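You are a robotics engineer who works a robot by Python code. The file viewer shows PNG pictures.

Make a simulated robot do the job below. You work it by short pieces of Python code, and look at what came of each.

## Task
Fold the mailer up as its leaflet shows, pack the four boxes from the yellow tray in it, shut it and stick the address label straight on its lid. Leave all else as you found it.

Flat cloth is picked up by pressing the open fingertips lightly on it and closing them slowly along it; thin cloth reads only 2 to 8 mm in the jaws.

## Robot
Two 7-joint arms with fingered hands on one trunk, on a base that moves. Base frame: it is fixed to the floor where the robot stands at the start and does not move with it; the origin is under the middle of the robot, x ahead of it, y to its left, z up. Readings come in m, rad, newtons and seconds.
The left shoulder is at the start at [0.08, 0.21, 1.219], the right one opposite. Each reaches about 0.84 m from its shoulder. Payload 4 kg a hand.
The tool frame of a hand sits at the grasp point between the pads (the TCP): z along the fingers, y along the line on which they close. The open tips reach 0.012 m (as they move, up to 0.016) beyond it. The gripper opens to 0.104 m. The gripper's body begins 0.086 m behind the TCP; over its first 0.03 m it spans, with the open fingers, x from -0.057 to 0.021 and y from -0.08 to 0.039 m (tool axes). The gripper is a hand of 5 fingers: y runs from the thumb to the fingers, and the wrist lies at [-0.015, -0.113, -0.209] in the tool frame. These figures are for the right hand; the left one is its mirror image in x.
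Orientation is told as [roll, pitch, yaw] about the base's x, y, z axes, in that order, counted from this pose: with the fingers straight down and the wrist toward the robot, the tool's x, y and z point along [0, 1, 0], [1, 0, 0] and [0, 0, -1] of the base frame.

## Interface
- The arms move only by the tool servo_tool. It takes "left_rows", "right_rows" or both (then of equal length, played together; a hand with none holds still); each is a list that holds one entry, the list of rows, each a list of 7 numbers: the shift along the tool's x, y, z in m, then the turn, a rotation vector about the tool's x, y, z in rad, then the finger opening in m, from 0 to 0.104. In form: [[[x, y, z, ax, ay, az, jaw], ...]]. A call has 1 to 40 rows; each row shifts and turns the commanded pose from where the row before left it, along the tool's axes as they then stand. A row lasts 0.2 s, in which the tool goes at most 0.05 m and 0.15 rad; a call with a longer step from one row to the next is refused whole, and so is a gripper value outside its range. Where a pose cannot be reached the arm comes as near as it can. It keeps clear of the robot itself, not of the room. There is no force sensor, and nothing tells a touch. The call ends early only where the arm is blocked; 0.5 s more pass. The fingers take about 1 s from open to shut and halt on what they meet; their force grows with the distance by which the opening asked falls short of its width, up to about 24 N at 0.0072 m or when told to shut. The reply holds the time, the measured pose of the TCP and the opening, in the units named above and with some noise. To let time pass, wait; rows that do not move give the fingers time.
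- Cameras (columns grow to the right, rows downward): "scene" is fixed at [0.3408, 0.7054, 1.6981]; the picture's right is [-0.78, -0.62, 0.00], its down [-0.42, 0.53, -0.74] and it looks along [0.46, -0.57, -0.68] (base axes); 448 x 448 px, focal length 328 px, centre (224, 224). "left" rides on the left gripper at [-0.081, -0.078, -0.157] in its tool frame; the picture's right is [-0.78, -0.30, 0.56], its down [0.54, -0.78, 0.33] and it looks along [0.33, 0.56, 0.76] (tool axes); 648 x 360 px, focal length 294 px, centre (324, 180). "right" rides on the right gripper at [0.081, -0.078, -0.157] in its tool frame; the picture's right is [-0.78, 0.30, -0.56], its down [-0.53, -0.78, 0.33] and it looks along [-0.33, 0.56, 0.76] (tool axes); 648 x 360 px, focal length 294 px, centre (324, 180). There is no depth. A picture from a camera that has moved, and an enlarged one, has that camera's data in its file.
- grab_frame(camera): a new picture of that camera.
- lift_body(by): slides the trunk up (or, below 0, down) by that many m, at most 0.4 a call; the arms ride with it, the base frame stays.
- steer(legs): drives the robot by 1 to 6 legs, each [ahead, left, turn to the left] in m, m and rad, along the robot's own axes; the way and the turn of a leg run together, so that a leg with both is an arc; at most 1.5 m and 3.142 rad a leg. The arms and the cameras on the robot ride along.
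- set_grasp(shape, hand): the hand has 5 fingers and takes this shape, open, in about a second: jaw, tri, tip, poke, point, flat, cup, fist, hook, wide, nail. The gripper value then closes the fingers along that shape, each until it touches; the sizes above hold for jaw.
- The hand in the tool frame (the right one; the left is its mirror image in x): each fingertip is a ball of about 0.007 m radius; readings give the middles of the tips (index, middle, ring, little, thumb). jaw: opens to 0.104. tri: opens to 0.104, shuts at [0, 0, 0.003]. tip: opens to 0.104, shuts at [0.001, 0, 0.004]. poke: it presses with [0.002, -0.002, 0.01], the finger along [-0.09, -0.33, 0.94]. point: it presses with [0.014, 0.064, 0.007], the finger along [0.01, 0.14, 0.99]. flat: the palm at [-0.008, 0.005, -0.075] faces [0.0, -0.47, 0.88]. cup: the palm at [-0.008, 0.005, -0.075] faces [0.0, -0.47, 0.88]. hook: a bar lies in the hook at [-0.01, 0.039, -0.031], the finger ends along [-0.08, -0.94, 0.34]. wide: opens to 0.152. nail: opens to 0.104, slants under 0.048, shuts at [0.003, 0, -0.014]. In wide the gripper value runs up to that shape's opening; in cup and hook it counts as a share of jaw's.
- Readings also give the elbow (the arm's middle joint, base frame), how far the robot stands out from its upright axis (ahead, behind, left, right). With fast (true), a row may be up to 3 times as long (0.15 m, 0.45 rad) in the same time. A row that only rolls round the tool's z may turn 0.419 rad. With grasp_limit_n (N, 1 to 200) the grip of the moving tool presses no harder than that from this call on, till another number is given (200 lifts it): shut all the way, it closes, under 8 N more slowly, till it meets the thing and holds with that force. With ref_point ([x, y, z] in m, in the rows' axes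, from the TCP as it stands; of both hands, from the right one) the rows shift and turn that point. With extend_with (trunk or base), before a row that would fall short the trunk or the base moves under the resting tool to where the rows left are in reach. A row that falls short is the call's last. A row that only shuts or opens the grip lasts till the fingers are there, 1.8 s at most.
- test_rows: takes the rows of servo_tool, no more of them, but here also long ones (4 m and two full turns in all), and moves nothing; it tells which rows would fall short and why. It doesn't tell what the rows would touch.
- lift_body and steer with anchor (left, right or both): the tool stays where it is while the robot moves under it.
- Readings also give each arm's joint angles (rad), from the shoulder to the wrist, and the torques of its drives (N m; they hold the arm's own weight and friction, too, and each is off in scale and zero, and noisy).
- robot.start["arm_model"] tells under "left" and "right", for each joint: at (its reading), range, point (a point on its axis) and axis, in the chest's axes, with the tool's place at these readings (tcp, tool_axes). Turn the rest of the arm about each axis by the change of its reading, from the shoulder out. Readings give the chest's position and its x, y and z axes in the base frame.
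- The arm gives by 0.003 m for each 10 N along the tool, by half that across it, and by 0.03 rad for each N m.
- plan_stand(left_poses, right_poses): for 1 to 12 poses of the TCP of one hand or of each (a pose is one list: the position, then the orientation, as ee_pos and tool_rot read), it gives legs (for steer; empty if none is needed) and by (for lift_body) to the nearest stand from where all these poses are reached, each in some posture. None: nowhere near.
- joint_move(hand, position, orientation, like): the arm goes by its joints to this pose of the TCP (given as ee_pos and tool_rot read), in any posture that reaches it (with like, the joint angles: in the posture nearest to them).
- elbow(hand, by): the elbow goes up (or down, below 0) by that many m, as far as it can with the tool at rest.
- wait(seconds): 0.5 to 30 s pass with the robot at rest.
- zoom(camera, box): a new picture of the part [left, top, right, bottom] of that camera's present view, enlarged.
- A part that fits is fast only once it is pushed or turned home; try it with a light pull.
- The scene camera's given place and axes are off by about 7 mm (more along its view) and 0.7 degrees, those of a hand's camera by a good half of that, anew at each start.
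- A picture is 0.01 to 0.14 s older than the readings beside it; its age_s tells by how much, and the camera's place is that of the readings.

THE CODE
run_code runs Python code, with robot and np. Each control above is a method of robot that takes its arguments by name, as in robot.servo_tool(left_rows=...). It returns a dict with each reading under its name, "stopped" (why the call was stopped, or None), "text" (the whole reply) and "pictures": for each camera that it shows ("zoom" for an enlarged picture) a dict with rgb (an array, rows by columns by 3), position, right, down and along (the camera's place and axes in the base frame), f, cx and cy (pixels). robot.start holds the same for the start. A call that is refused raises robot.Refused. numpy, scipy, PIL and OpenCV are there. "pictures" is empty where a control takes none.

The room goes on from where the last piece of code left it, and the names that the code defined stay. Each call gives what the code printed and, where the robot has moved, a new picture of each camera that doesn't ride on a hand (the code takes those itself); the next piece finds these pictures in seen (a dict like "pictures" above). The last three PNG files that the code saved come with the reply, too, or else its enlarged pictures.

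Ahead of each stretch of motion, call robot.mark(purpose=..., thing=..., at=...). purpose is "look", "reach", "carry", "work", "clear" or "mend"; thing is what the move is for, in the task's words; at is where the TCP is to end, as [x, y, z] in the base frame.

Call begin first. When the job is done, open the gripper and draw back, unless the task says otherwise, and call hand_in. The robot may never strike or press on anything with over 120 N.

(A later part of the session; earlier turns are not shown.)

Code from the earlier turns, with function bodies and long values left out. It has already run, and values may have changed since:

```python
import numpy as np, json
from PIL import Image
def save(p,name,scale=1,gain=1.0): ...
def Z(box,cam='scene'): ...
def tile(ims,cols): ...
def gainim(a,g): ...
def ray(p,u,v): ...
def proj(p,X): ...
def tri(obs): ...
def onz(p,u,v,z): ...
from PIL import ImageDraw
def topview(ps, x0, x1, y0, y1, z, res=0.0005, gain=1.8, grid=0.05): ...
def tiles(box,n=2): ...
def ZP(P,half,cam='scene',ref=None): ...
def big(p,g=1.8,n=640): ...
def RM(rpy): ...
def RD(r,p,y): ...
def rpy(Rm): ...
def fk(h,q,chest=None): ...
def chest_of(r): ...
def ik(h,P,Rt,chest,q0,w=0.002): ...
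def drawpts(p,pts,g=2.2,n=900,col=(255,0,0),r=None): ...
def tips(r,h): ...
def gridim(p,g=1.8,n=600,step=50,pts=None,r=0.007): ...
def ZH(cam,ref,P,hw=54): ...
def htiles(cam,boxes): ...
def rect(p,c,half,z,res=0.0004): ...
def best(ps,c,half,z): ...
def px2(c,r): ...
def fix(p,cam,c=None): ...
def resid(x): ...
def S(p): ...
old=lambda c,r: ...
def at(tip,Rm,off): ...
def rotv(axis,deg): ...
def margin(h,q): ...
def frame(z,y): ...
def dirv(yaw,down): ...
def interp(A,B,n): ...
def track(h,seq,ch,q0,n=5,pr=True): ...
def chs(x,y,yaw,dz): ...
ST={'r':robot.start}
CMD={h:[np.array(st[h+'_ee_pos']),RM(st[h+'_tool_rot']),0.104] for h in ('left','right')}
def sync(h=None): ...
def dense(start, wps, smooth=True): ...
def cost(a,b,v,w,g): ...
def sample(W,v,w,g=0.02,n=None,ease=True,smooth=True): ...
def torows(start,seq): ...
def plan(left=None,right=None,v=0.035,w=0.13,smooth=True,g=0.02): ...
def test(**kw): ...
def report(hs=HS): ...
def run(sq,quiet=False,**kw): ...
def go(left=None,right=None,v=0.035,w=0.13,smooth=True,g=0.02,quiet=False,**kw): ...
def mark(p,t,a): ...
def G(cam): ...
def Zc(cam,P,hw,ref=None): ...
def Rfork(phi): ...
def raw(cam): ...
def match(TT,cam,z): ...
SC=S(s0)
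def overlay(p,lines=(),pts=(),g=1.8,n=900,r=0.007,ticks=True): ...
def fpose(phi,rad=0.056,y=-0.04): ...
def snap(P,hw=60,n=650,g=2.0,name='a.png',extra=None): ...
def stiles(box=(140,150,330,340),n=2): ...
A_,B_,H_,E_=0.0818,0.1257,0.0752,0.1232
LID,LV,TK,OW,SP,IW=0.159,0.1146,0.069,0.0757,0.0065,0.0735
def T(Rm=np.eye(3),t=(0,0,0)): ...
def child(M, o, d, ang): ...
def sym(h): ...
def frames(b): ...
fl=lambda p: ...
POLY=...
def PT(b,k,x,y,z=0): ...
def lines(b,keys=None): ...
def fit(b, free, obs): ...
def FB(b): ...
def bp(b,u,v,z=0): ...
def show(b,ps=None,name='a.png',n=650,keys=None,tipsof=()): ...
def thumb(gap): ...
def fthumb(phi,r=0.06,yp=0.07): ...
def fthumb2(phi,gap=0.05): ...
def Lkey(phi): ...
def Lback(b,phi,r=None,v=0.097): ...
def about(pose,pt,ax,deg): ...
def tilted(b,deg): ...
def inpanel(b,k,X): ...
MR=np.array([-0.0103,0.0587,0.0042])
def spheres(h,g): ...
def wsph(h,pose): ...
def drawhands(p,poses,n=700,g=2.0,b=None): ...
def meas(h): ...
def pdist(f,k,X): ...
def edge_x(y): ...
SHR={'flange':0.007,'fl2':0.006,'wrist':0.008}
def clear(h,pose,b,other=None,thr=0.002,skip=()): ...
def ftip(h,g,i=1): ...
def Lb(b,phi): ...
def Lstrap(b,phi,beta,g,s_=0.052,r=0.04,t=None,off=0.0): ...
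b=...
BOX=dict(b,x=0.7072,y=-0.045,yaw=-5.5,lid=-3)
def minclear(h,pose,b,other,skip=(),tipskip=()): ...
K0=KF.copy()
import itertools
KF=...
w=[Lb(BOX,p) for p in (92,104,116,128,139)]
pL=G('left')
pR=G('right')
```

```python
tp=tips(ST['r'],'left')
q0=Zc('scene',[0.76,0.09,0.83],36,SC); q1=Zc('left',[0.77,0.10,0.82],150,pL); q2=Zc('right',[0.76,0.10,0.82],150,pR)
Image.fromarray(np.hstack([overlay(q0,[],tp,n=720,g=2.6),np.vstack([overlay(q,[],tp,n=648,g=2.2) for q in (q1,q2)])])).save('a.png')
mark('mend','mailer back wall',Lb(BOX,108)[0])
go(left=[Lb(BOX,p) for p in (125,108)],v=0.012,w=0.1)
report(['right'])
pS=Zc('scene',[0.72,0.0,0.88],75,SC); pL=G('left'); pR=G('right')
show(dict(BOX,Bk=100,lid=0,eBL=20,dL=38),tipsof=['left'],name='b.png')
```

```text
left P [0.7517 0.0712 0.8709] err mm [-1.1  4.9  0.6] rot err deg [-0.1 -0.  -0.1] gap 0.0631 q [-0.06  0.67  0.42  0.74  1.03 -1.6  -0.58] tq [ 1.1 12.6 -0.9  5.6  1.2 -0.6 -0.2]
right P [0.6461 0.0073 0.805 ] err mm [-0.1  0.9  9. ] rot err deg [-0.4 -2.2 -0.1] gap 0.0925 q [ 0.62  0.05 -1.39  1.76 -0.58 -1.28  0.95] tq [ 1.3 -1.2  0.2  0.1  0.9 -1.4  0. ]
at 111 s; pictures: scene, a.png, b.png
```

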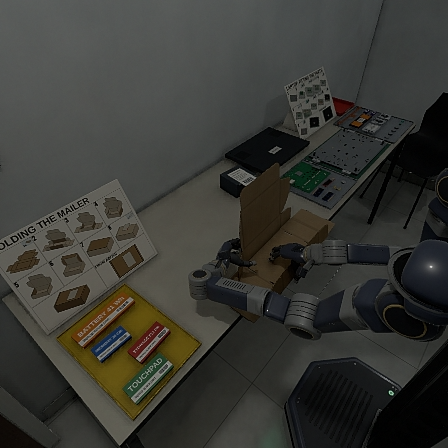

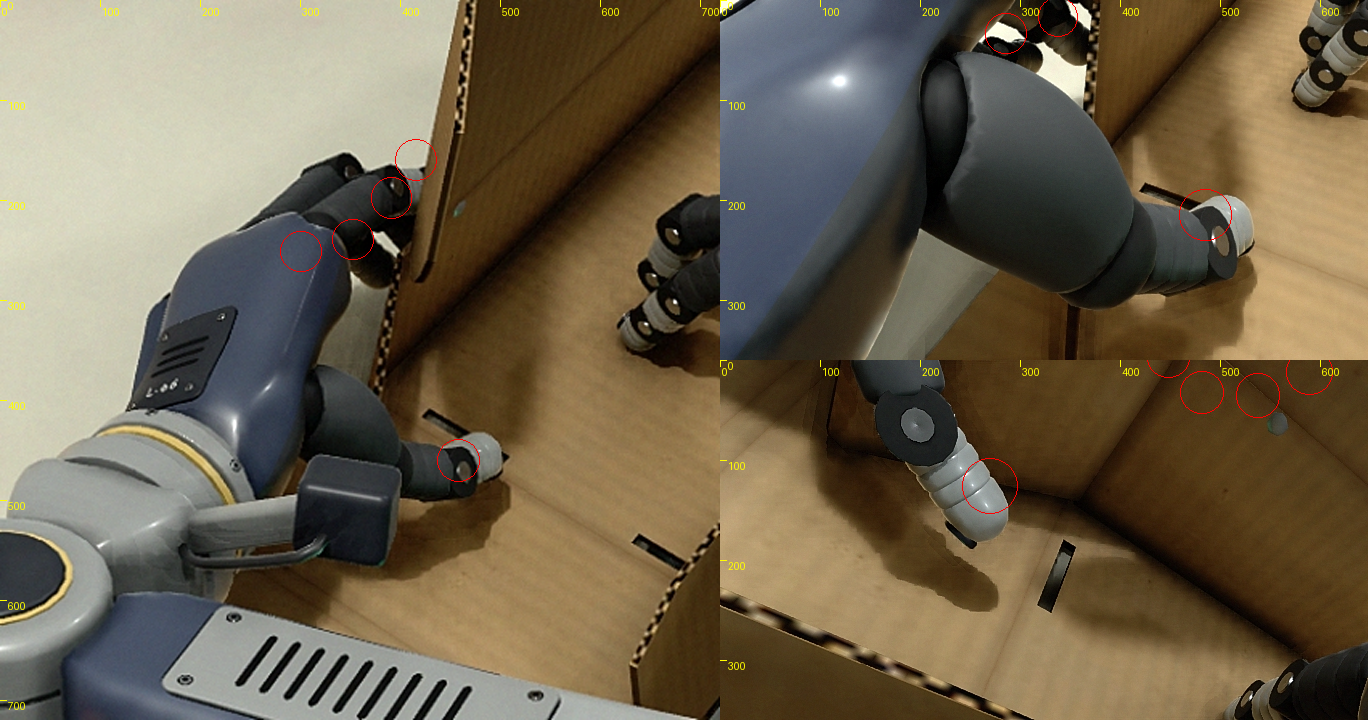

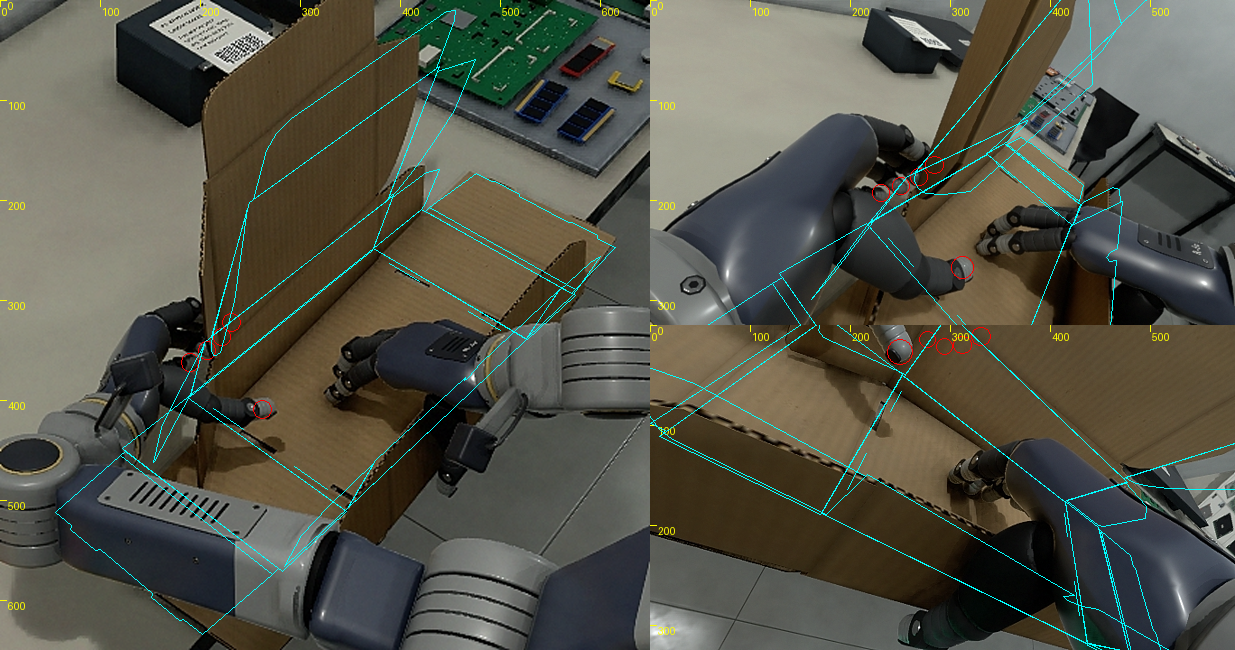

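```python
b=fit(dict(BOX,Bk=86,lid=-3,x=0.69,eBL=42),['x','y','yaw','Bk','lid','eBL','F'],[(pS,650,495,171,'iR',IW,0.0758),(pS,650,424,166,'eBR',0.0772,0.057),(pS,650,419,36,'dR',0.066,0.129),(pS,650,203,181,'lid',LID,LV),(pS,650,243,430,'base',0.0595,0.1195),(pS,650,276,451,'base',0.0265,0.1195),(pS,650,331,487,'base',-0.0265,0.1195),(pS,650,430,285,'base',0.0265,-0.1195),(pS,650,585,241,'eFR',0.0772,-0.057),(pS,650,199,484,'eBL',0.077,-0.005),(pR,585,243,58,'base',A_,B_)])
BOX=dict(b,dL=38); print(inpanel(BOX,'Bk',tips(ST['r'],'left'))); print(inpanel(BOX,'base',tips(ST['r'],'right')))
def two(h,I,Tt,zdes,fi=0):
    # hand pose with finger fi's tip at I and the thumb's tip toward Tt
    d=np.array(I)-np.array(Tt); g=float(np.clip(np.linalg.norm(d)-0.0165,0,0.104))
    a=ftip(h,g,fi)-ftip(h,g,4); a/=np.linalg.norm(a); zt=np.array([0,0,1.])
    Rm=frame(np.array(zdes)-d*(np.array(zdes)@d)/(d@d),d)@frame(zt-a*(zt@a),a).T
    return at(I,Rm,ftip(h,g,fi)),Rm,g
def Le(b,phi,beta,rt,tilt,s_=0.052,lagd=0):
    f=frames(dict(b,Bk=phi,eBL=beta)); M=f['Bk']; e,vh,n=M[:3,0],M[:3,1],-M[:3,2]
    I=(M@np.array([0.068,0.097,-0.0085,1]))[:3]; Tt=(f['eBL']@np.array([s_,-rt,0.01,1]))[:3]
    t,l=np.radians([tilt,lagd]); return two('left',I,Tt,-e*np.sin(t)-vh*np.cos(t)-n*np.sin(l))
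KE=[(86,62,0.046,35,25),(87,35,0.04,52,20),(88,8,0.036,65,10),(90,-20,0.034,70,6),(104,-12,0.036,70,8),(118,-6,0.038,70,14),(138,-2,0.042,70,22)]
for ph,be,rt,ti,lg in KE:
    p=Le(BOX,ph,be,rt,ti,lagd=lg); print(ph,be,p[0],round(p[2],3),np.degrees(rpy(p[1])).round(0),clear('left',p,dict(BOX,Bk=ph,eBL=min(be,43)),meas('right')))
print(CMD['left'][0],np.degrees(rpy(CMD['left'][1])).round(0))
test(left=[Le(BOX,ph,be,rt,ti,lagd=lg) for ph,be,rt,ti,lg in KE],v=0.012)
```

```text
{'x': 0.6826, 'y': -0.0464, 'yaw': -2.0914, 'Bk': 73.9163, 'lid': 11.6697, 'eBL': 28.6563, 'F': 109.1511} res mm [13.5  1.8  2.3  2.5  1.1  1.2  1.9  7.2  2.1  4.5  7.3]
[[ 0.0788  0.0933  0.0083]
 [ 0.0653  0.0991 -0.0003]
 [ 0.0548  0.1084 -0.0105]
 [ 0.0493  0.122  -0.0191]
 [ 0.0464  0.1386  0.0677]]
[[ 0.0207  0.0523  0.0087]
 [ 0.0191  0.0355  0.0081]
 [ 0.0173  0.0183  0.013 ]
 [ 0.0096  0.0048  0.0307]
 [-0.092   0.0593 -0.0062]]
86 62 [0.7551 0.0719 0.8586] 0.059 [-60. -10. -34.] Bk:itip 0, eBL:tprox -5
87 35 [0.7611 0.0815 0.8565] 0.067 [-41. -15. -51.] Bk:itip 0, eBL:tip_ -9
88 8 [0.7706 0.0869 0.8554] 0.07 [-21. -20. -69.] Bk:itip 0, eBL:tip_ -7
90 -20 [0.7811 0.0867 0.855 ] 0.069 [ -8. -23. -88.] Bk:itip 0, eBL:tip_ -1
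104 -12 [0.7641 0.0878 0.8562] 0.069 [  4. -23. -88.] Bk:itip 0, eBL:tip_ -3
118 -6 [0.7484 0.0884 0.8527] 0.069 [ 12. -24. -90.] Bk:itip 0, eBL:tip_ -6
138 -2 [0.7299 0.0888 0.8423] 0.068 [ 25. -23. -94.] Bk:itip 0, eBL:tip_ -9
[0.7528 0.0663 0.8703] [-65.  -6. -34.]
17 rows; every row is in reach
left fingertips at the last pose, as now bent (base frame): [[0.722, 0.055, 0.852], [0.737, 0.055, 0.859], [0.751, 0.059, 0.868], [0.759, 0.067, 0.882], [0.733, 0.128, 0.824]]
at 113 s; pictures: scene
```

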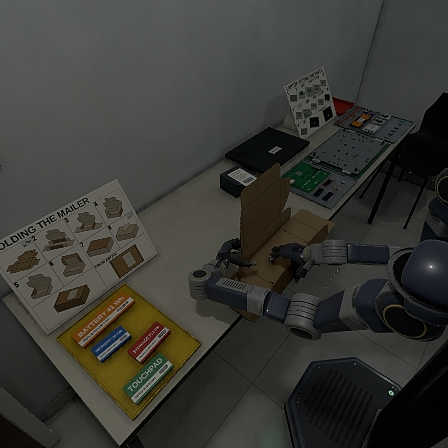

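```python
pS=Zc('scene',[0.72,-0.02,0.88],68,SC); pL=G('left'); pR=G('right')
Image.fromarray(overlay(pS,lines(BOX),tips(ST['r'],'left'),n=1100)).save('a.png')
```

```text
at 115 s; pictures: a.png
```

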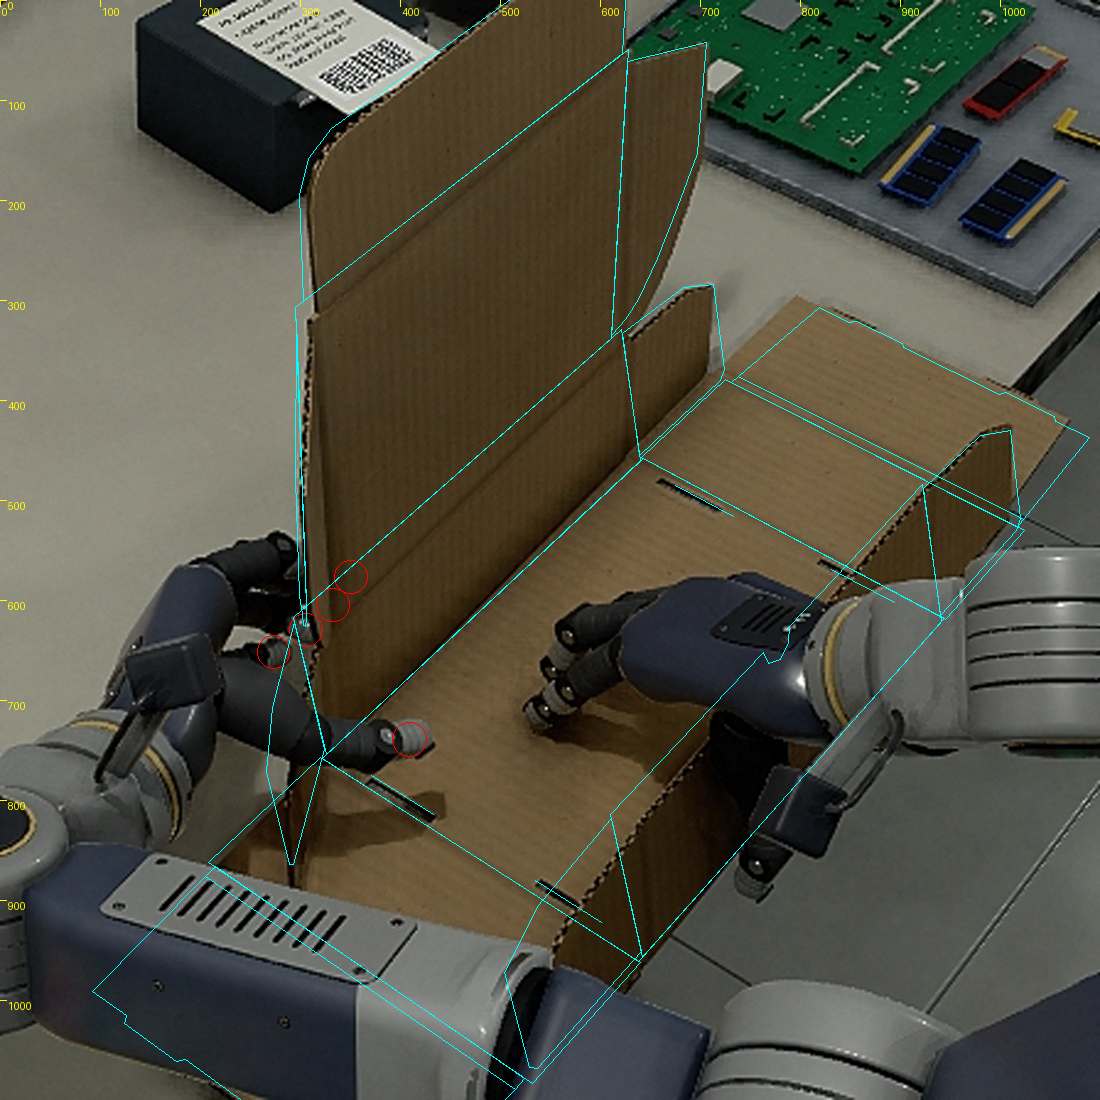

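```python
b=fit(dict(BOX,Bk=86,lid=-3,x=0.69,eBL=42),['x','y','yaw','Bk','lid','eBL','F'],[(pS,1100,797,295,'iR',IW,0.0758),(pS,1100,1069,419,'iR',IW,-0.0758),(pS,1100,659,480,'base',0.0595,-0.1195),(pS,1100,719,508,'base',0.0265,-0.1195),(pS,1100,367,779,'base',0.0595,0.1195),(pS,1100,435,819,'base',0.0265,0.1195),(pS,1100,537,881,'base',-0.0265,0.1195),(pS,1100,820,561,'base',-0.0265,-0.1195),(pS,1100,713,284,'eBR',0.0772,0.057),(pS,1100,706,43,'dR',0.066,0.129),(pS,1100,309,318,'lid',LID,LV),(pS,1100,1010,426,'eFR',0.0772,-0.057),(pS,1100,294,885,'eBL',0.075,-0.004)])
BOX=dict(b,dL=38); print(inpanel(BOX,'Bk',tips(ST['r'],'left'))); print(inpanel(BOX,'base',tips(ST['r'],'right')))
KE=[(90,66,0.048,35,25),(90,38,0.04,52,20),(90,8,0.036,65,10),(91,-18,0.034,70,6),(104,-12,0.036,70,8),(118,-6,0.038,70,14),(138,-2,0.042,70,20)]
for ph,be,rt,ti,lg in KE:
    p=Le(BOX,ph,be,rt,ti,lagd=lg); print(ph,be,p[0],round(p[2],3),clear('left',p,dict(BOX,Bk=ph,lid=0,eBL=min(be,BOX['eBL'])),meas('right')),'| R',clear('right',meas('right'),dict(BOX,Bk=ph,lid=0),skip=['F','base']))
```

```text
{'x': 0.6862, 'y': -0.0467, 'yaw': -0.1796, 'Bk': 85.5649, 'lid': -1.9699, 'eBL': 27.2289, 'F': 99.6985} res mm [2.5 2.1 0.4 1.2 1.4 1.4 1.  0.9 0.3 0.6 0.6 1.8 0.2]
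[[ 0.0788  0.0904 -0.0072]
 [ 0.0639  0.0961 -0.0131]
 [ 0.0516  0.1051 -0.0213]
 [ 0.0445  0.1184 -0.0291]
 [ 0.0592  0.1379  0.056 ]]
[[ 0.0188  0.0519  0.0087]
 [ 0.0166  0.0352  0.0081]
 [ 0.0143  0.018   0.013 ]
 [ 0.0061  0.0048  0.0307]
 [-0.0936  0.0627 -0.0062]]
90 66 [0.7501 0.0723 0.8584] 0.057 Bk:itip 0, eBL:tmid 2 | R table:mtip 1
90 38 [0.7566 0.0828 0.8559] 0.066 Bk:itip 0, eBL:tip_ -4 | R table:mtip 1
90 8 [0.7678 0.0894 0.8554] 0.07 Bk:itip 0, eBL:tip_ -7 | R table:mtip 1
91 -18 [0.7784 0.0897 0.8552] 0.069 Bk:itip 0, eBL:tip_ -1, lid:ipip 2 | R table:mtip 1
104 -12 [0.7632 0.0901 0.8562] 0.069 Bk:itip 0, eBL:tip_ -3 | R table:mtip 1
118 -6 [0.7475 0.0901 0.8527] 0.069 Bk:itip 0, eBL:tip_ -6 | R table:mtip 1
138 -2 [0.7289 0.0899 0.8423] 0.068 Bk:itip 0, eBL:tip_ -8 | R table:mtip 1, lid:lpip -7, tuck:wrist -5
at 115 s; pictures: none, as the robot has not moved
```

```python
dy=np.array([0.001,-0.003,0])
def LE(k): p=Le(BOX,k[0],k[1],k[2],k[3],lagd=k[4]); return p[0]+dy,p[1],p[2]
KE=[(88,66,0.048,35,25),(89,38,0.04,52,20),(90,8,0.036,65,10),(91,-14,0.034,70,6),(104,-8,0.036,70,8),(118,-2,0.038,70,14),(138,3,0.042,70,20)]
mark('mend','mailer back ear',LE(KE[4])[0])
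go(left=[LE(k) for k in KE[:5]],v=0.012,w=0.12)
report(['right'])
pS=Zc('scene',[0.72,-0.0,0.88],70,SC); pL=G('left'); pR=G('right')
show(dict(BOX,Bk=104,lid=0,eBL=-8),tipsof=['left'])
```

```text
left P [0.7622 0.0914 0.8556] err mm [-0.3  4.2 -0.1] rot err deg [-0.1 -0.2  0.2] gap 0.07 q [-0.07  0.59  0.24  1.07  0.93 -1.59 -1.55] tq [ 0.9 11.4 -1.   5.6  1.2 -0.5 -0.1]
right P [0.6477 0.0056 0.8047] err mm [ 1.5 -0.8  8.7] rot err deg [-0.4 -2.3 -0.1] gap 0.0915 q [ 0.62  0.05 -1.39  1.76 -0.58 -1.28  0.95] tq [ 1.  -1.5  0.   0.1  1.1 -1.6 -0. ]
at 120 s; pictures: scene, a.png
```

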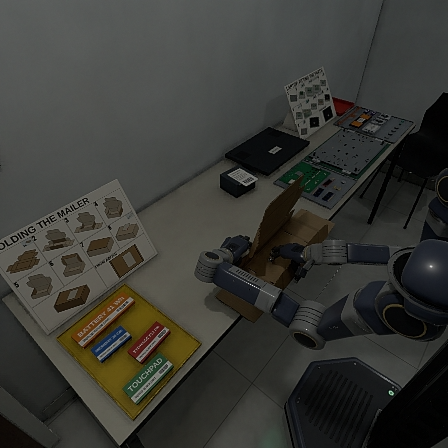

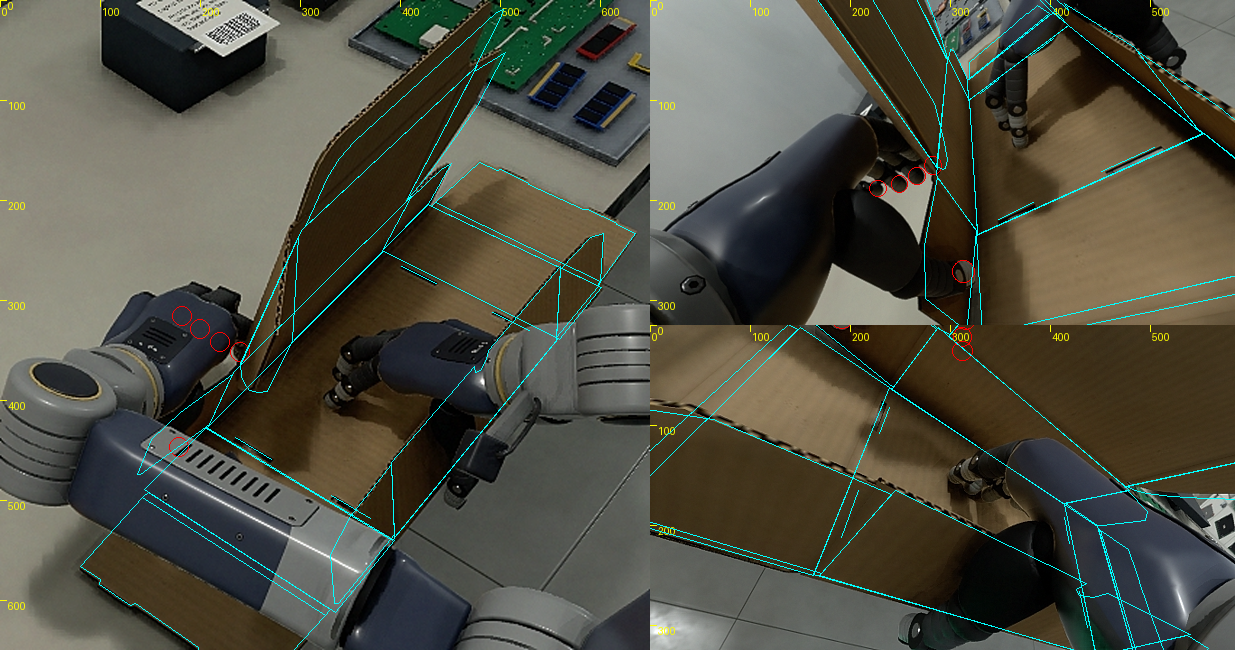

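```python
def err(h): return np.array(ST['r'][h+'_ee_pos'])-CMD[h][0]
mark('work','mailer back wall',LE(KE[6])[0])
go(left=[LE(KE[5]),LE((127,0,0.04,70,17))],v=0.008,w=0.1); report(['right'])
if np.linalg.norm(err('left')-[0,0.004,0])<0.008:
    go(left=[LE((140,3,0.042,70,20))],v=0.006,w=0.08); report(['right'])
pS=Zc('scene',[0.68,-0.0,0.88],75,SC); pL=G('left'); pR=G('right')
show(dict(BOX,Bk=135,lid=0,eBL=0),tipsof=['left'])
```

```text
left P [0.7379 0.0896 0.849 ] err mm [-0.3  2.7  1.2] rot err deg [ 0.1 -0.2 -0.2] gap 0.0612 q [-0.12  0.37  0.26  1.33  1.   -1.47 -1.7 ] tq [ 1.5  7.6 -1.   5.8  0.7 -0.6 -0.1]
right P [0.6476 0.0056 0.8048] err mm [ 1.4 -0.8  8.8] rot err deg [-0.4 -2.3 -0.1] gap 0.0906 q [ 0.62  0.05 -1.39  1.75 -0.58 -1.28  0.95] tq [ 1.1 -1.3 -0.  -0.   1.  -1.9  0. ]
left P [0.7284 0.0923 0.8409] err mm [1.4 5.6 1.8] rot err deg [-0.2 -0.2 -0. ] gap 0.0702 q [-0.14  0.24  0.27  1.42  1.09 -1.35 -1.88] tq [-0.1  4.4 -1.5  4.8  0.4 -1.1 -0. ]
right P [0.6472 0.0057 0.8044] err mm [ 1.  -0.7  8.4] rot err deg [-0.3 -2.3 -0.4] gap 0.0907 q [ 0.62  0.05 -1.39  1.75 -0.58 -1.28  0.95] tq [ 1.4 -1.5  0.   0.1  0.9 -1.2 -0. ]
at 124 s; pictures: scene, a.png
```

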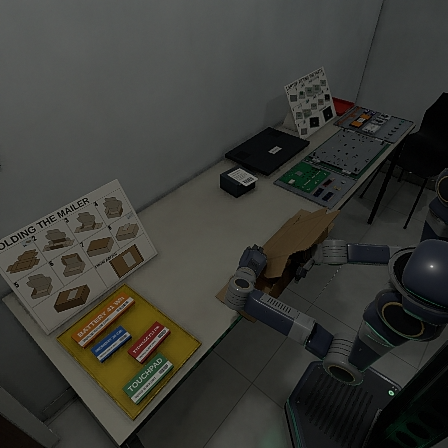

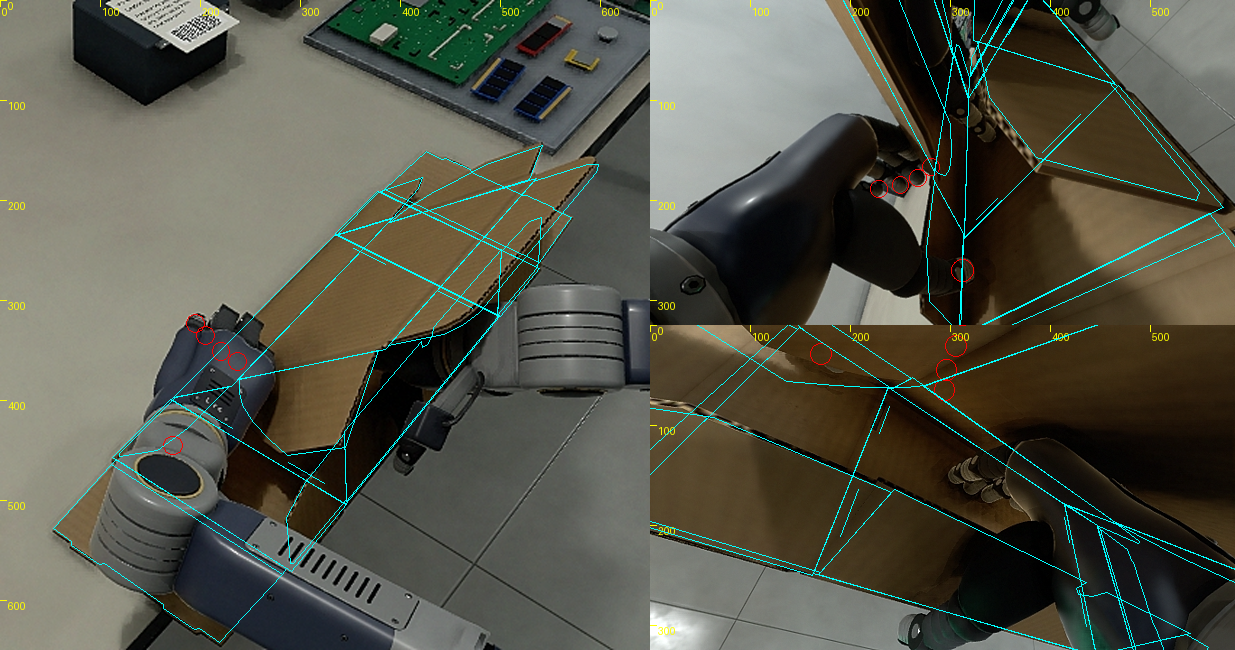

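```python
go(left=[LE((147,3,0.044,70,22))],v=0.004,w=0.06); report(['right'])
IX=lambda h,g=0.104: ftip(h,g,0)
def earpose(b,k,beta,h,yaw,s_=0.056,r=0.05,pitch=0,roll=0,g=0.104):
    sg=-1 if k in('eBL','eFR') else 1
    Rm=rotv([0,0,1],b['yaw'])@RD(roll,pitch,yaw); return at(PT(dict(b,**{k:beta}),k,s_,sg*r,-0.0085),Rm,IX(h,g)),Rm,g
B77=dict(BOX,Bk=78,lid=-3,eBL=10)
pe=earpose(B77,'eBL',-14,'left',-50,s_=0.06)
pe=(pe[0]+[0.006,0.004,0],pe[1],pe[2])
back=[LE(k) for k in ((125,4,0.04,70,17),(108,8,0.038,70,12),(92,15,0.036,70,8),(70,25,0.036,68,8))]
for p,ph in ((back[2],92),(back[3],78),(pe,78)): print(p[0],clear('left',p,dict(B77,Bk=ph),meas('right')))
mark('clear','mailer back wall',pe[0])
go(left=back,v=0.014,w=0.13)
report(['right'])
pS=Zc('scene',[0.72,-0.0,0.88],75,SC); pL=G('left'); pR=G('right')
show(B77,tipsof=['left'])
```

```text
left P [0.7255 0.0923 0.8384] err mm [3.5 5.6 4.2] rot err deg [-0.4  0.2  0.6] gap 0.0694 q [-0.15  0.18  0.27  1.46  1.13 -1.28 -1.96] tq [-0.8  0.7 -2.7  3.  -0.6 -2.2 -0.2]
right P [0.646  0.0074 0.8053] err mm [-0.2  1.   9.3] rot err deg [-0.2 -2.5 -0.2] gap 0.0923 q [ 0.62  0.04 -1.39  1.75 -0.59 -1.27  0.95] tq [ 2.  -0.7  0.2  0.1  0.8 -1.  -0. ]
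[0.7637 0.0855 0.8553] Bk:itip 1, eBL:tip_ -2
[0.7806 0.0834 0.8548] eBL:tprox -1
[0.774  0.1854 0.8487] 
left P [0.7802 0.0863 0.8533] err mm [-0.4  2.9 -1.5] rot err deg [-0.  -0.  -0.1] gap 0.0708 q [-0.04  0.81  0.26  0.7   0.81 -1.58 -0.9 ] tq [ 1.3 14.1 -0.6  5.8  0.9 -0.2 -0. ]
right P [0.6469 0.0074 0.8058] err mm [0.7 1.  9.8] rot err deg [-0.5 -2.3 -0.2] gap 0.0923 q [ 0.62  0.04 -1.39  1.76 -0.58 -1.27  0.95] tq [ 1.3 -1.5  0.  -0.   1.  -1.7 -0. ]
at 131 s; pictures: scene, a.png
```

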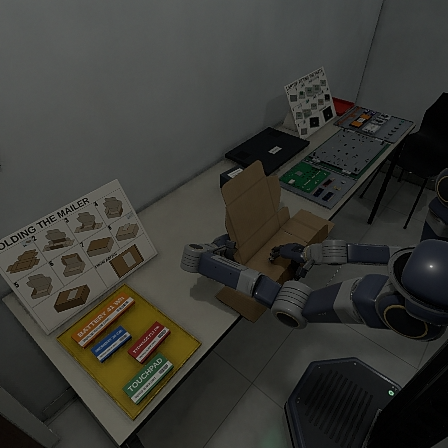

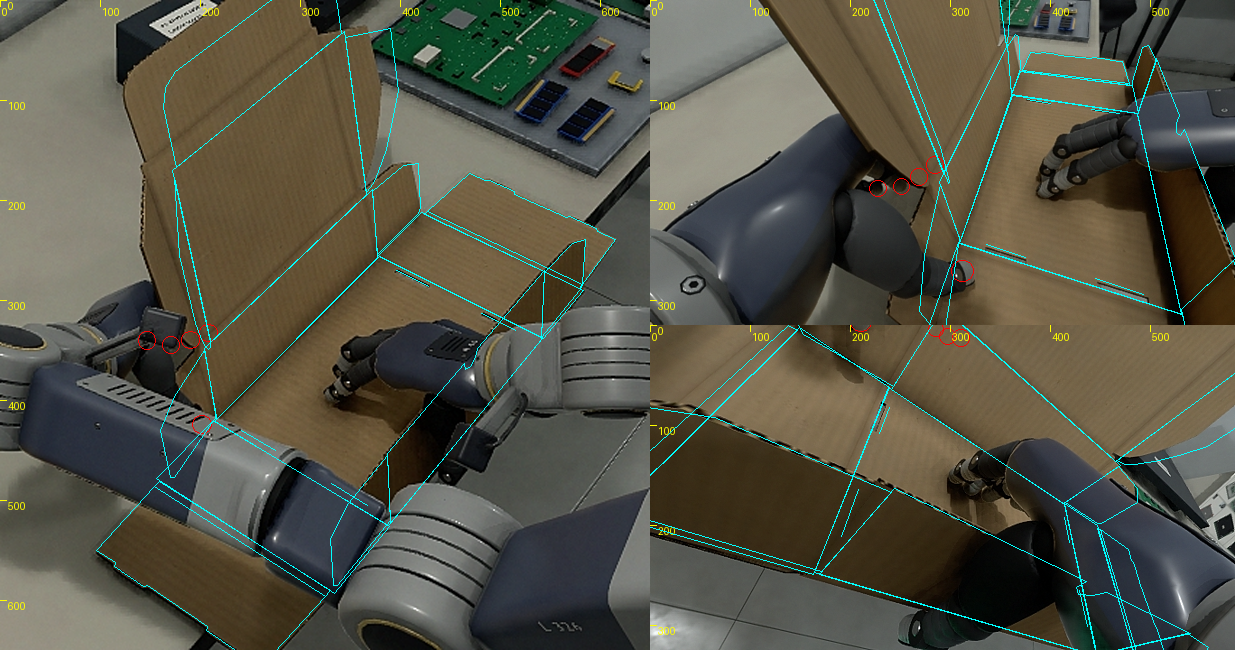

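```python
B77=dict(BOX,Bk=71,lid=-5,eBL=0,F=77)
pe=earpose(B77,'eBL',-14,'left',-50,s_=0.06,r=0.052)
pm=LE((66,25,0.036,68,8)); pm=(pm[0]+[0.006,0.035,0.006],pm[1],0.09)
for p in (pm,pe): print(p[0],clear('left',p,B77,None))
RHr=RD(0,-6,0); Pr2=at(bp(BOX,0.008,-0.045,0.008),RHr,MR); print(Pr2, clear('right',(Pr2,RHr,0.104),dict(B77,F=86),pe,skip=['base']))
mark('reach','mailer back left ear',pe[0])
go(left=[pm,pe],right=[(CMD['right'][0]+[-0.002,0,0.021],CMD['right'][1],0.104),(Pr2+[0,0.01,0.012],RHr),(Pr2+[0,0,0.004],RHr),(Pr2+[0,0,-0.008],RHr)],v=0.016)
pS=Zc('scene',[0.72,-0.02,0.88],75,SC); pL=G('left'); pR=G('right')
show(B77,tipsof=['left'])
```

```text
[0.7903 0.1184 0.8598] 
[0.7738 0.1814 0.8463] 
[ 0.6352 -0.0815  0.807 ] F:tmid -1
left P [0.7737 0.1848 0.8461] err mm [-0.1  3.4 -0.2] rot err deg [ 0.  -0.3 -0.3] gap 0.0973 q [ 0.02  0.52  0.08  1.35  0.48 -1.48 -0.93] tq [ 1.  11.  -0.5  6.   0.6  0.5 -0.1]
right P [ 0.6322 -0.0814  0.806 ] err mm [-3.   0.1  7. ] rot err deg [-0.4 -1.  -0.4] gap 0.0949 q [ 0.64 -0.34 -0.78  1.95 -0.32 -0.94  0.1 ] tq [ 0.3 -2.  -0.2  1.7 -0.  -0.2 -0. ]
at 135 s; pictures: scene, a.png
```

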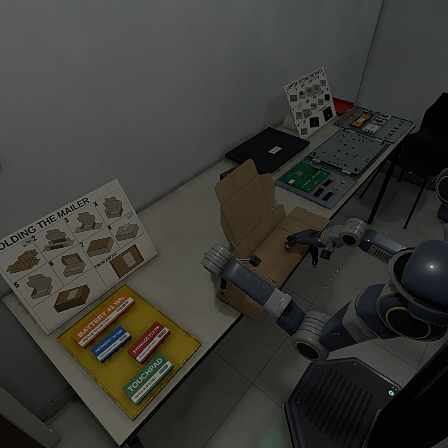

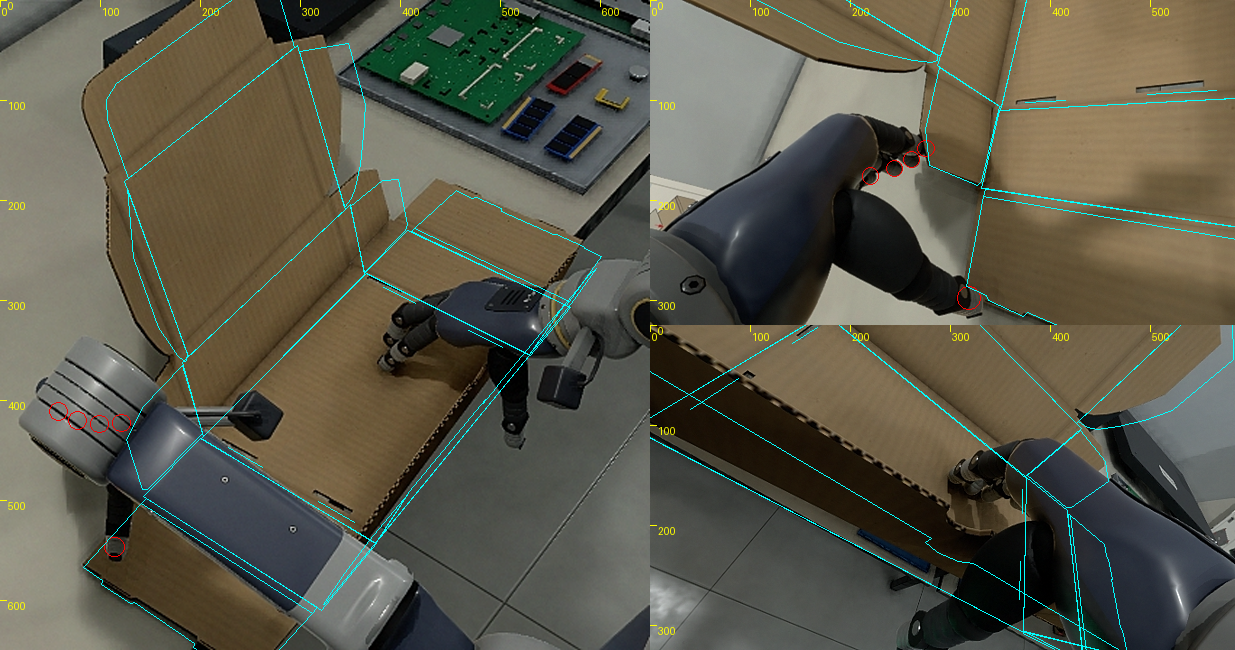

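```python
b=fit(B77,['x','y','yaw','Bk','lid'],[(pS,650,437,179,'iR',IW,0.0758),(pS,650,582,240,'iR',IW,-0.0758),(pS,650,376,169,'eBR',0.0772,0.057),(pS,650,322,35,'dR',0.066,0.129),(pS,650,106,178,'lid',LID,LV),(pS,650,313,492,'base',-0.0265,0.1195),(pS,650,351,510,'base',-0.0595,0.1195),(pS,650,88,561,'iL',IW,-0.0758),(pL,585,366,100,'base',0.0595,0.1195),(pL,585,553,82,'base',-0.0595,0.1195),(pL,585,275,65,'Bk',H_,E_)])
b=fit(b,['F'],[(pR,585,297,180,'F',H_,-0.01),(pR,585,297,180,'F',H_,-0.01)])
BOX=dict(b,dL=25); show(BOX,tipsof=['left'])
for be in (0,30,60,90,115,140):
    p=earpose(BOX,'eBL',be,'left',-47,r=0.048); print(be,p[0],clear('left',p,dict(BOX,eBL=be),meas('right')))
for be in (0,30,60,90,115,140):
    p=earpose(BOX,'eFL',be,'left',-60,r=0.048,s_=0.052); print(be,p[0],clear('left',p,dict(BOX,eBL=85,eFL=be),meas('right')))
```

```text
{'x': 0.699, 'y': -0.053, 'yaw': 2.043, 'Bk': 66.4923, 'lid': -1.732} res mm [0.7 1.1 0.5 0.7 1.  2.  0.4 2.8 1.4 3.  2.5]
{'F': 81.4749} res mm [6.8 6.8]
0 [0.7638 0.1759 0.8451] eBL:idip -5
30 [0.7372 0.1717 0.8567] eBL:idip -6
60 [0.7162 0.1536 0.8662] eBL:idip -6
90 [0.7064 0.1264 0.8709] eBL:idip -4
115 [0.7088 0.102  0.8702] eBL:idip -1
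140 [0.7204 0.0809 0.8655] eBL:mdip -1
0 [0.5693 0.1719 0.8507] eFL:idip -6
30 [0.5962 0.1701 0.8547] eFL:mtip -8
60 [0.6187 0.155  0.858 ] eFL:idip -7
90 [0.6306 0.1305 0.8597] eFL:idip -5
115 [0.6302 0.1077 0.8595] eFL:idip -2
140 [0.6202 0.0872 0.8579] eFL:itip 0
at 135 s; pictures: a.png
```

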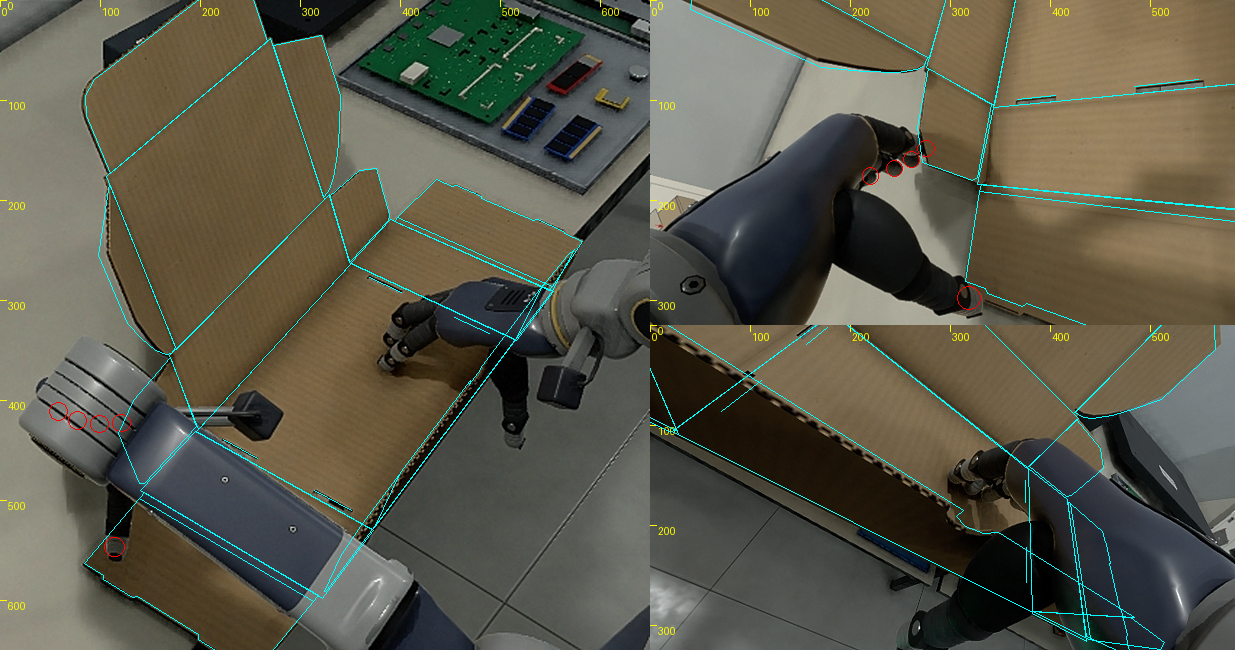

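```python
dy=np.array([0.0005,-0.003,0])
def EL(k,be,yaw,**kw): p=earpose(BOX,k,be,'left',yaw,**kw); return p[0]+dy,p[1],p[2]
w=[EL('eBL',be,-47,r=0.046) for be in (5,30,55,80,105,125,140)]
mark('work','mailer back left ear',w[-1][0])
go(left=w,v=0.014)
report(['right'])
pS=Zc('scene',[0.72,-0.0,0.86],65,SC); pL=G('left'); pR=G('right')
show(dict(BOX,eBL=135),tipsof=['left'])
```

```text
left P [0.7189 0.0819 0.8642] err mm [-1.2  4.   0.6] rot err deg [ 0.3  0.  -0.2] gap 0.0961 q [-0.2   0.38 -0.02  1.61  0.33 -1.44 -0.51] tq [ 0.6  9.5 -0.5  5.9  0.4  0.8 -0.1]
right P [ 0.6325 -0.0816  0.806 ] err mm [-2.7 -0.1  7. ] rot err deg [-0.5 -1.3 -0.5] gap 0.0948 q [ 0.64 -0.34 -0.78  1.95 -0.32 -0.93  0.1 ] tq [ 0.7 -1.3 -0.4  1.6  0.1 -0.6 -0. ]
at 139 s; pictures: scene, a.png
```

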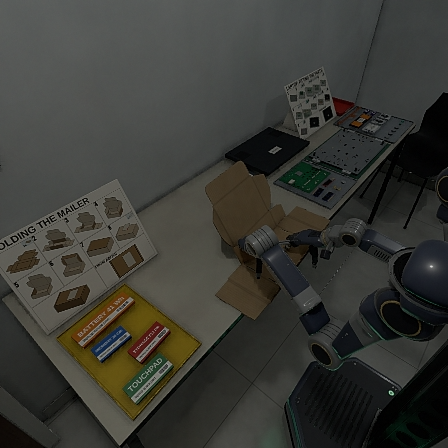

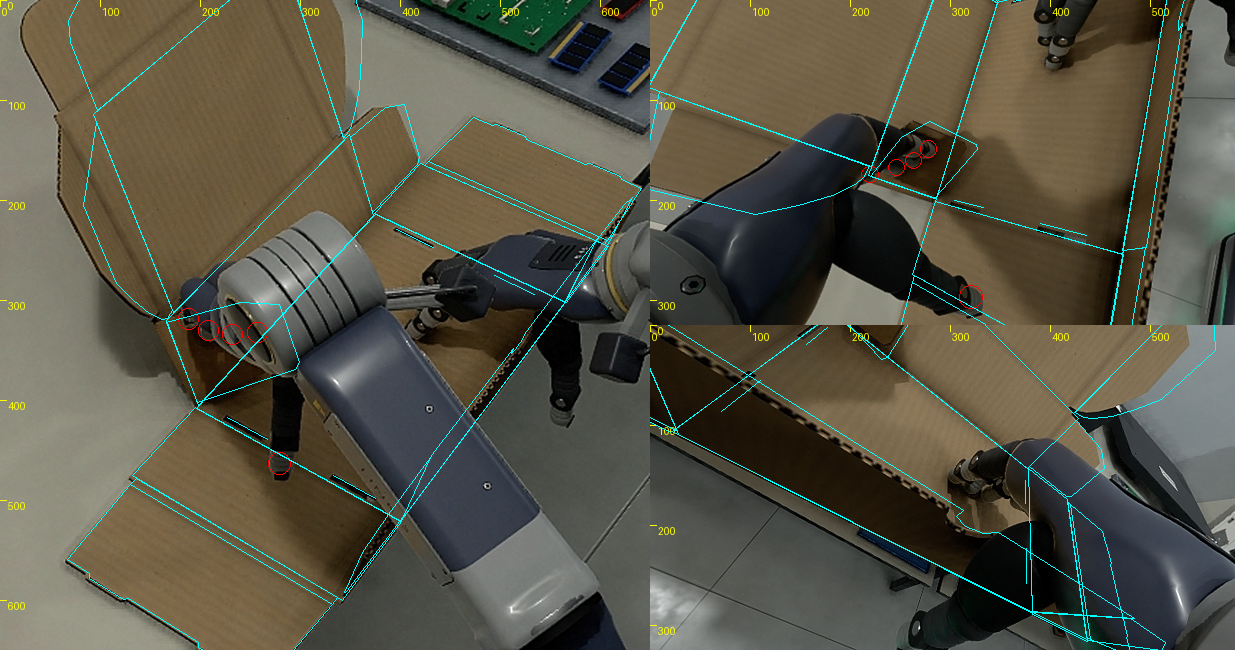

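```python
BOX['F']=76
p0=EL('eFL',-22,-60,r=0.046,s_=0.052); pa=EL('eBL',100,-50,r=0.052); pb=(np.array([0.665,0.165,0.90]),RD(0,0,-53),0.104); pc=(p0[0]+[0.012,0,0.045],p0[1],0.104)
for p in (pa,pb,pc,p0): print(p[0],clear('left',p,dict(BOX,eBL=90),meas('right')))
mark('reach','mailer front left ear',p0[0])
go(left=[pa,pb,pc,p0],v=0.028)
pS=Zc('scene',[0.72,-0.0,0.86],65,SC); pL=G('left'); pR=G('right')
show(dict(BOX,eBL=90),tipsof=['left'])
```

```text
[0.7107 0.1155 0.8748] eBL:itip -4
[0.665 0.165 0.9  ] 
[0.5599 0.1611 0.8875] 
[0.5479 0.1611 0.8425] eFL:rtip -7
left P [0.5422 0.161  0.856 ] err mm [-5.7 -0.1 13.5] rot err deg [-1.9 -2.5 -1.2] gap 0.0929 q [ 0.02 -0.19  0.08  2.13  0.63 -1.59 -1.01] tq [ 2.4 -0.3  1.  -2.6 -3.1  0.8 -0.2]
Traceback (most recent call last):
  File "code22", line 14, in show
    Image.fromarray(np.hstack([overlay(ps[0],lines(b,keys) if b else [],tp,n=n),cv2.resize(np.vstack([overlay(q,lines(b,keys) if b else [],tp,g=1.4,n=w) for q in ps[1:]]),(w,n))])).save(name)
                                                                                                      ~~~~~~~^^^^^^^^^^^^^^^^^^^^^^^^^^^^^^^^^^^^^^^^^^^
  File "code16", line 8, in overlay
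    a=gridim(p,g,n,100,pts=list(pts),r=r) if ticks else drawpts(p,list(pts),g,n,r=r)
      ~~~~~~^^^^^^^^^^^^^^^^^^^^^^^^^^^^^
  File "code7", line 2, in gridim
    a=drawpts(p,pts if pts is not None else [],g,n,r=r); im=Image.fromarray(a); d=ImageDraw.Draw(im)
  File "code6", line 37, in drawpts
    d.ellipse([u-rr,v-rr,u+rr,v+rr],outline=col)
    ~~~~~~~~~^^^^^^^^^^^^^^^^^^^^^^^^^^^^^^^^^^^
ValueError: x1 must be greater than or equal to x0
at 143 s; pictures: scene, 259_zoom.png
```

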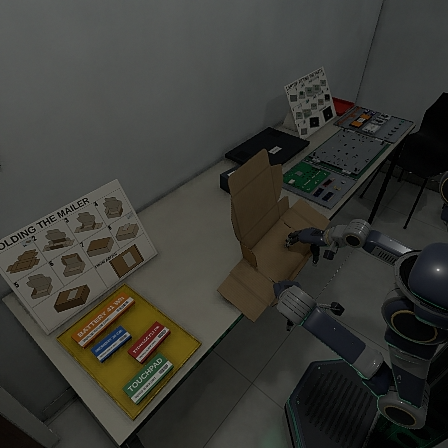

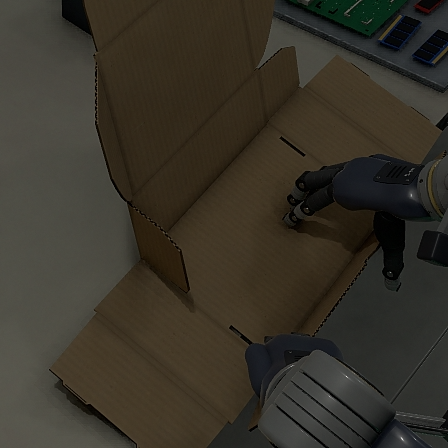

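```python
def drawpts(p,pts,g=2.2,n=900,col=(255,0,0),r=None):
    a=big(p,g,n); s=n/p['rgb'].shape[1]; im=Image.fromarray(a); d=ImageDraw.Draw(im)
    for X in pts:
        dep=(np.array(X)-p['position'])@np.array(p['along'])
        if dep<0.02: continue
        u,v=proj(p,X)*s; rr=3 if r is None else r*p['f']*s/dep
        d.ellipse([u-rr,v-rr,u+rr,v+rr],outline=col)
    return np.array(im)
print(tips(ST['r'],'left'))
Rl=RD(0,0,-78); pu=(p0[0]+[-0.008,0.008,0.045],Rl,0.104)
mark('mend','mailer front left ear',pu[0])
go(left=[(p0[0]+[-0.002,0,0.035],p0[1]),pu],v=0.018); report(['right'])
pS=Zc('scene',[0.70,-0.0,0.86],70,SC); pL=G('left'); pR=G('right')
show(dict(BOX,eBL=90),tipsof=['left'])
```

```text
[[0.5665 0.1084 0.8557]
 [0.575  0.1185 0.8558]
 [0.5968 0.1245 0.8604]
 [0.6069 0.1361 0.8778]
 [0.5124 0.2118 0.8521]]
left P [0.5398 0.1727 0.8879] err mm [-0.1  3.6  0.4] rot err deg [ 0.  -0.2 -0.3] gap 0.0965 q [ 0.04  0.04  0.12  2.1   0.71 -1.99 -1.18] tq [ 0.8  3.7 -0.8  5.2  0.6  0.2 -0. ]
right P [ 0.6346 -0.0828  0.8053] err mm [-0.6 -1.3  6.3] rot err deg [-0.3 -1.2 -0.4] gap 0.1013 q [ 0.64 -0.33 -0.78  1.95 -0.31 -0.94  0.1 ] tq [ 0.5 -2.3 -0.5  1.8  0.1 -1.3 -0.1]
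at 146 s; pictures: scene, a.png
```

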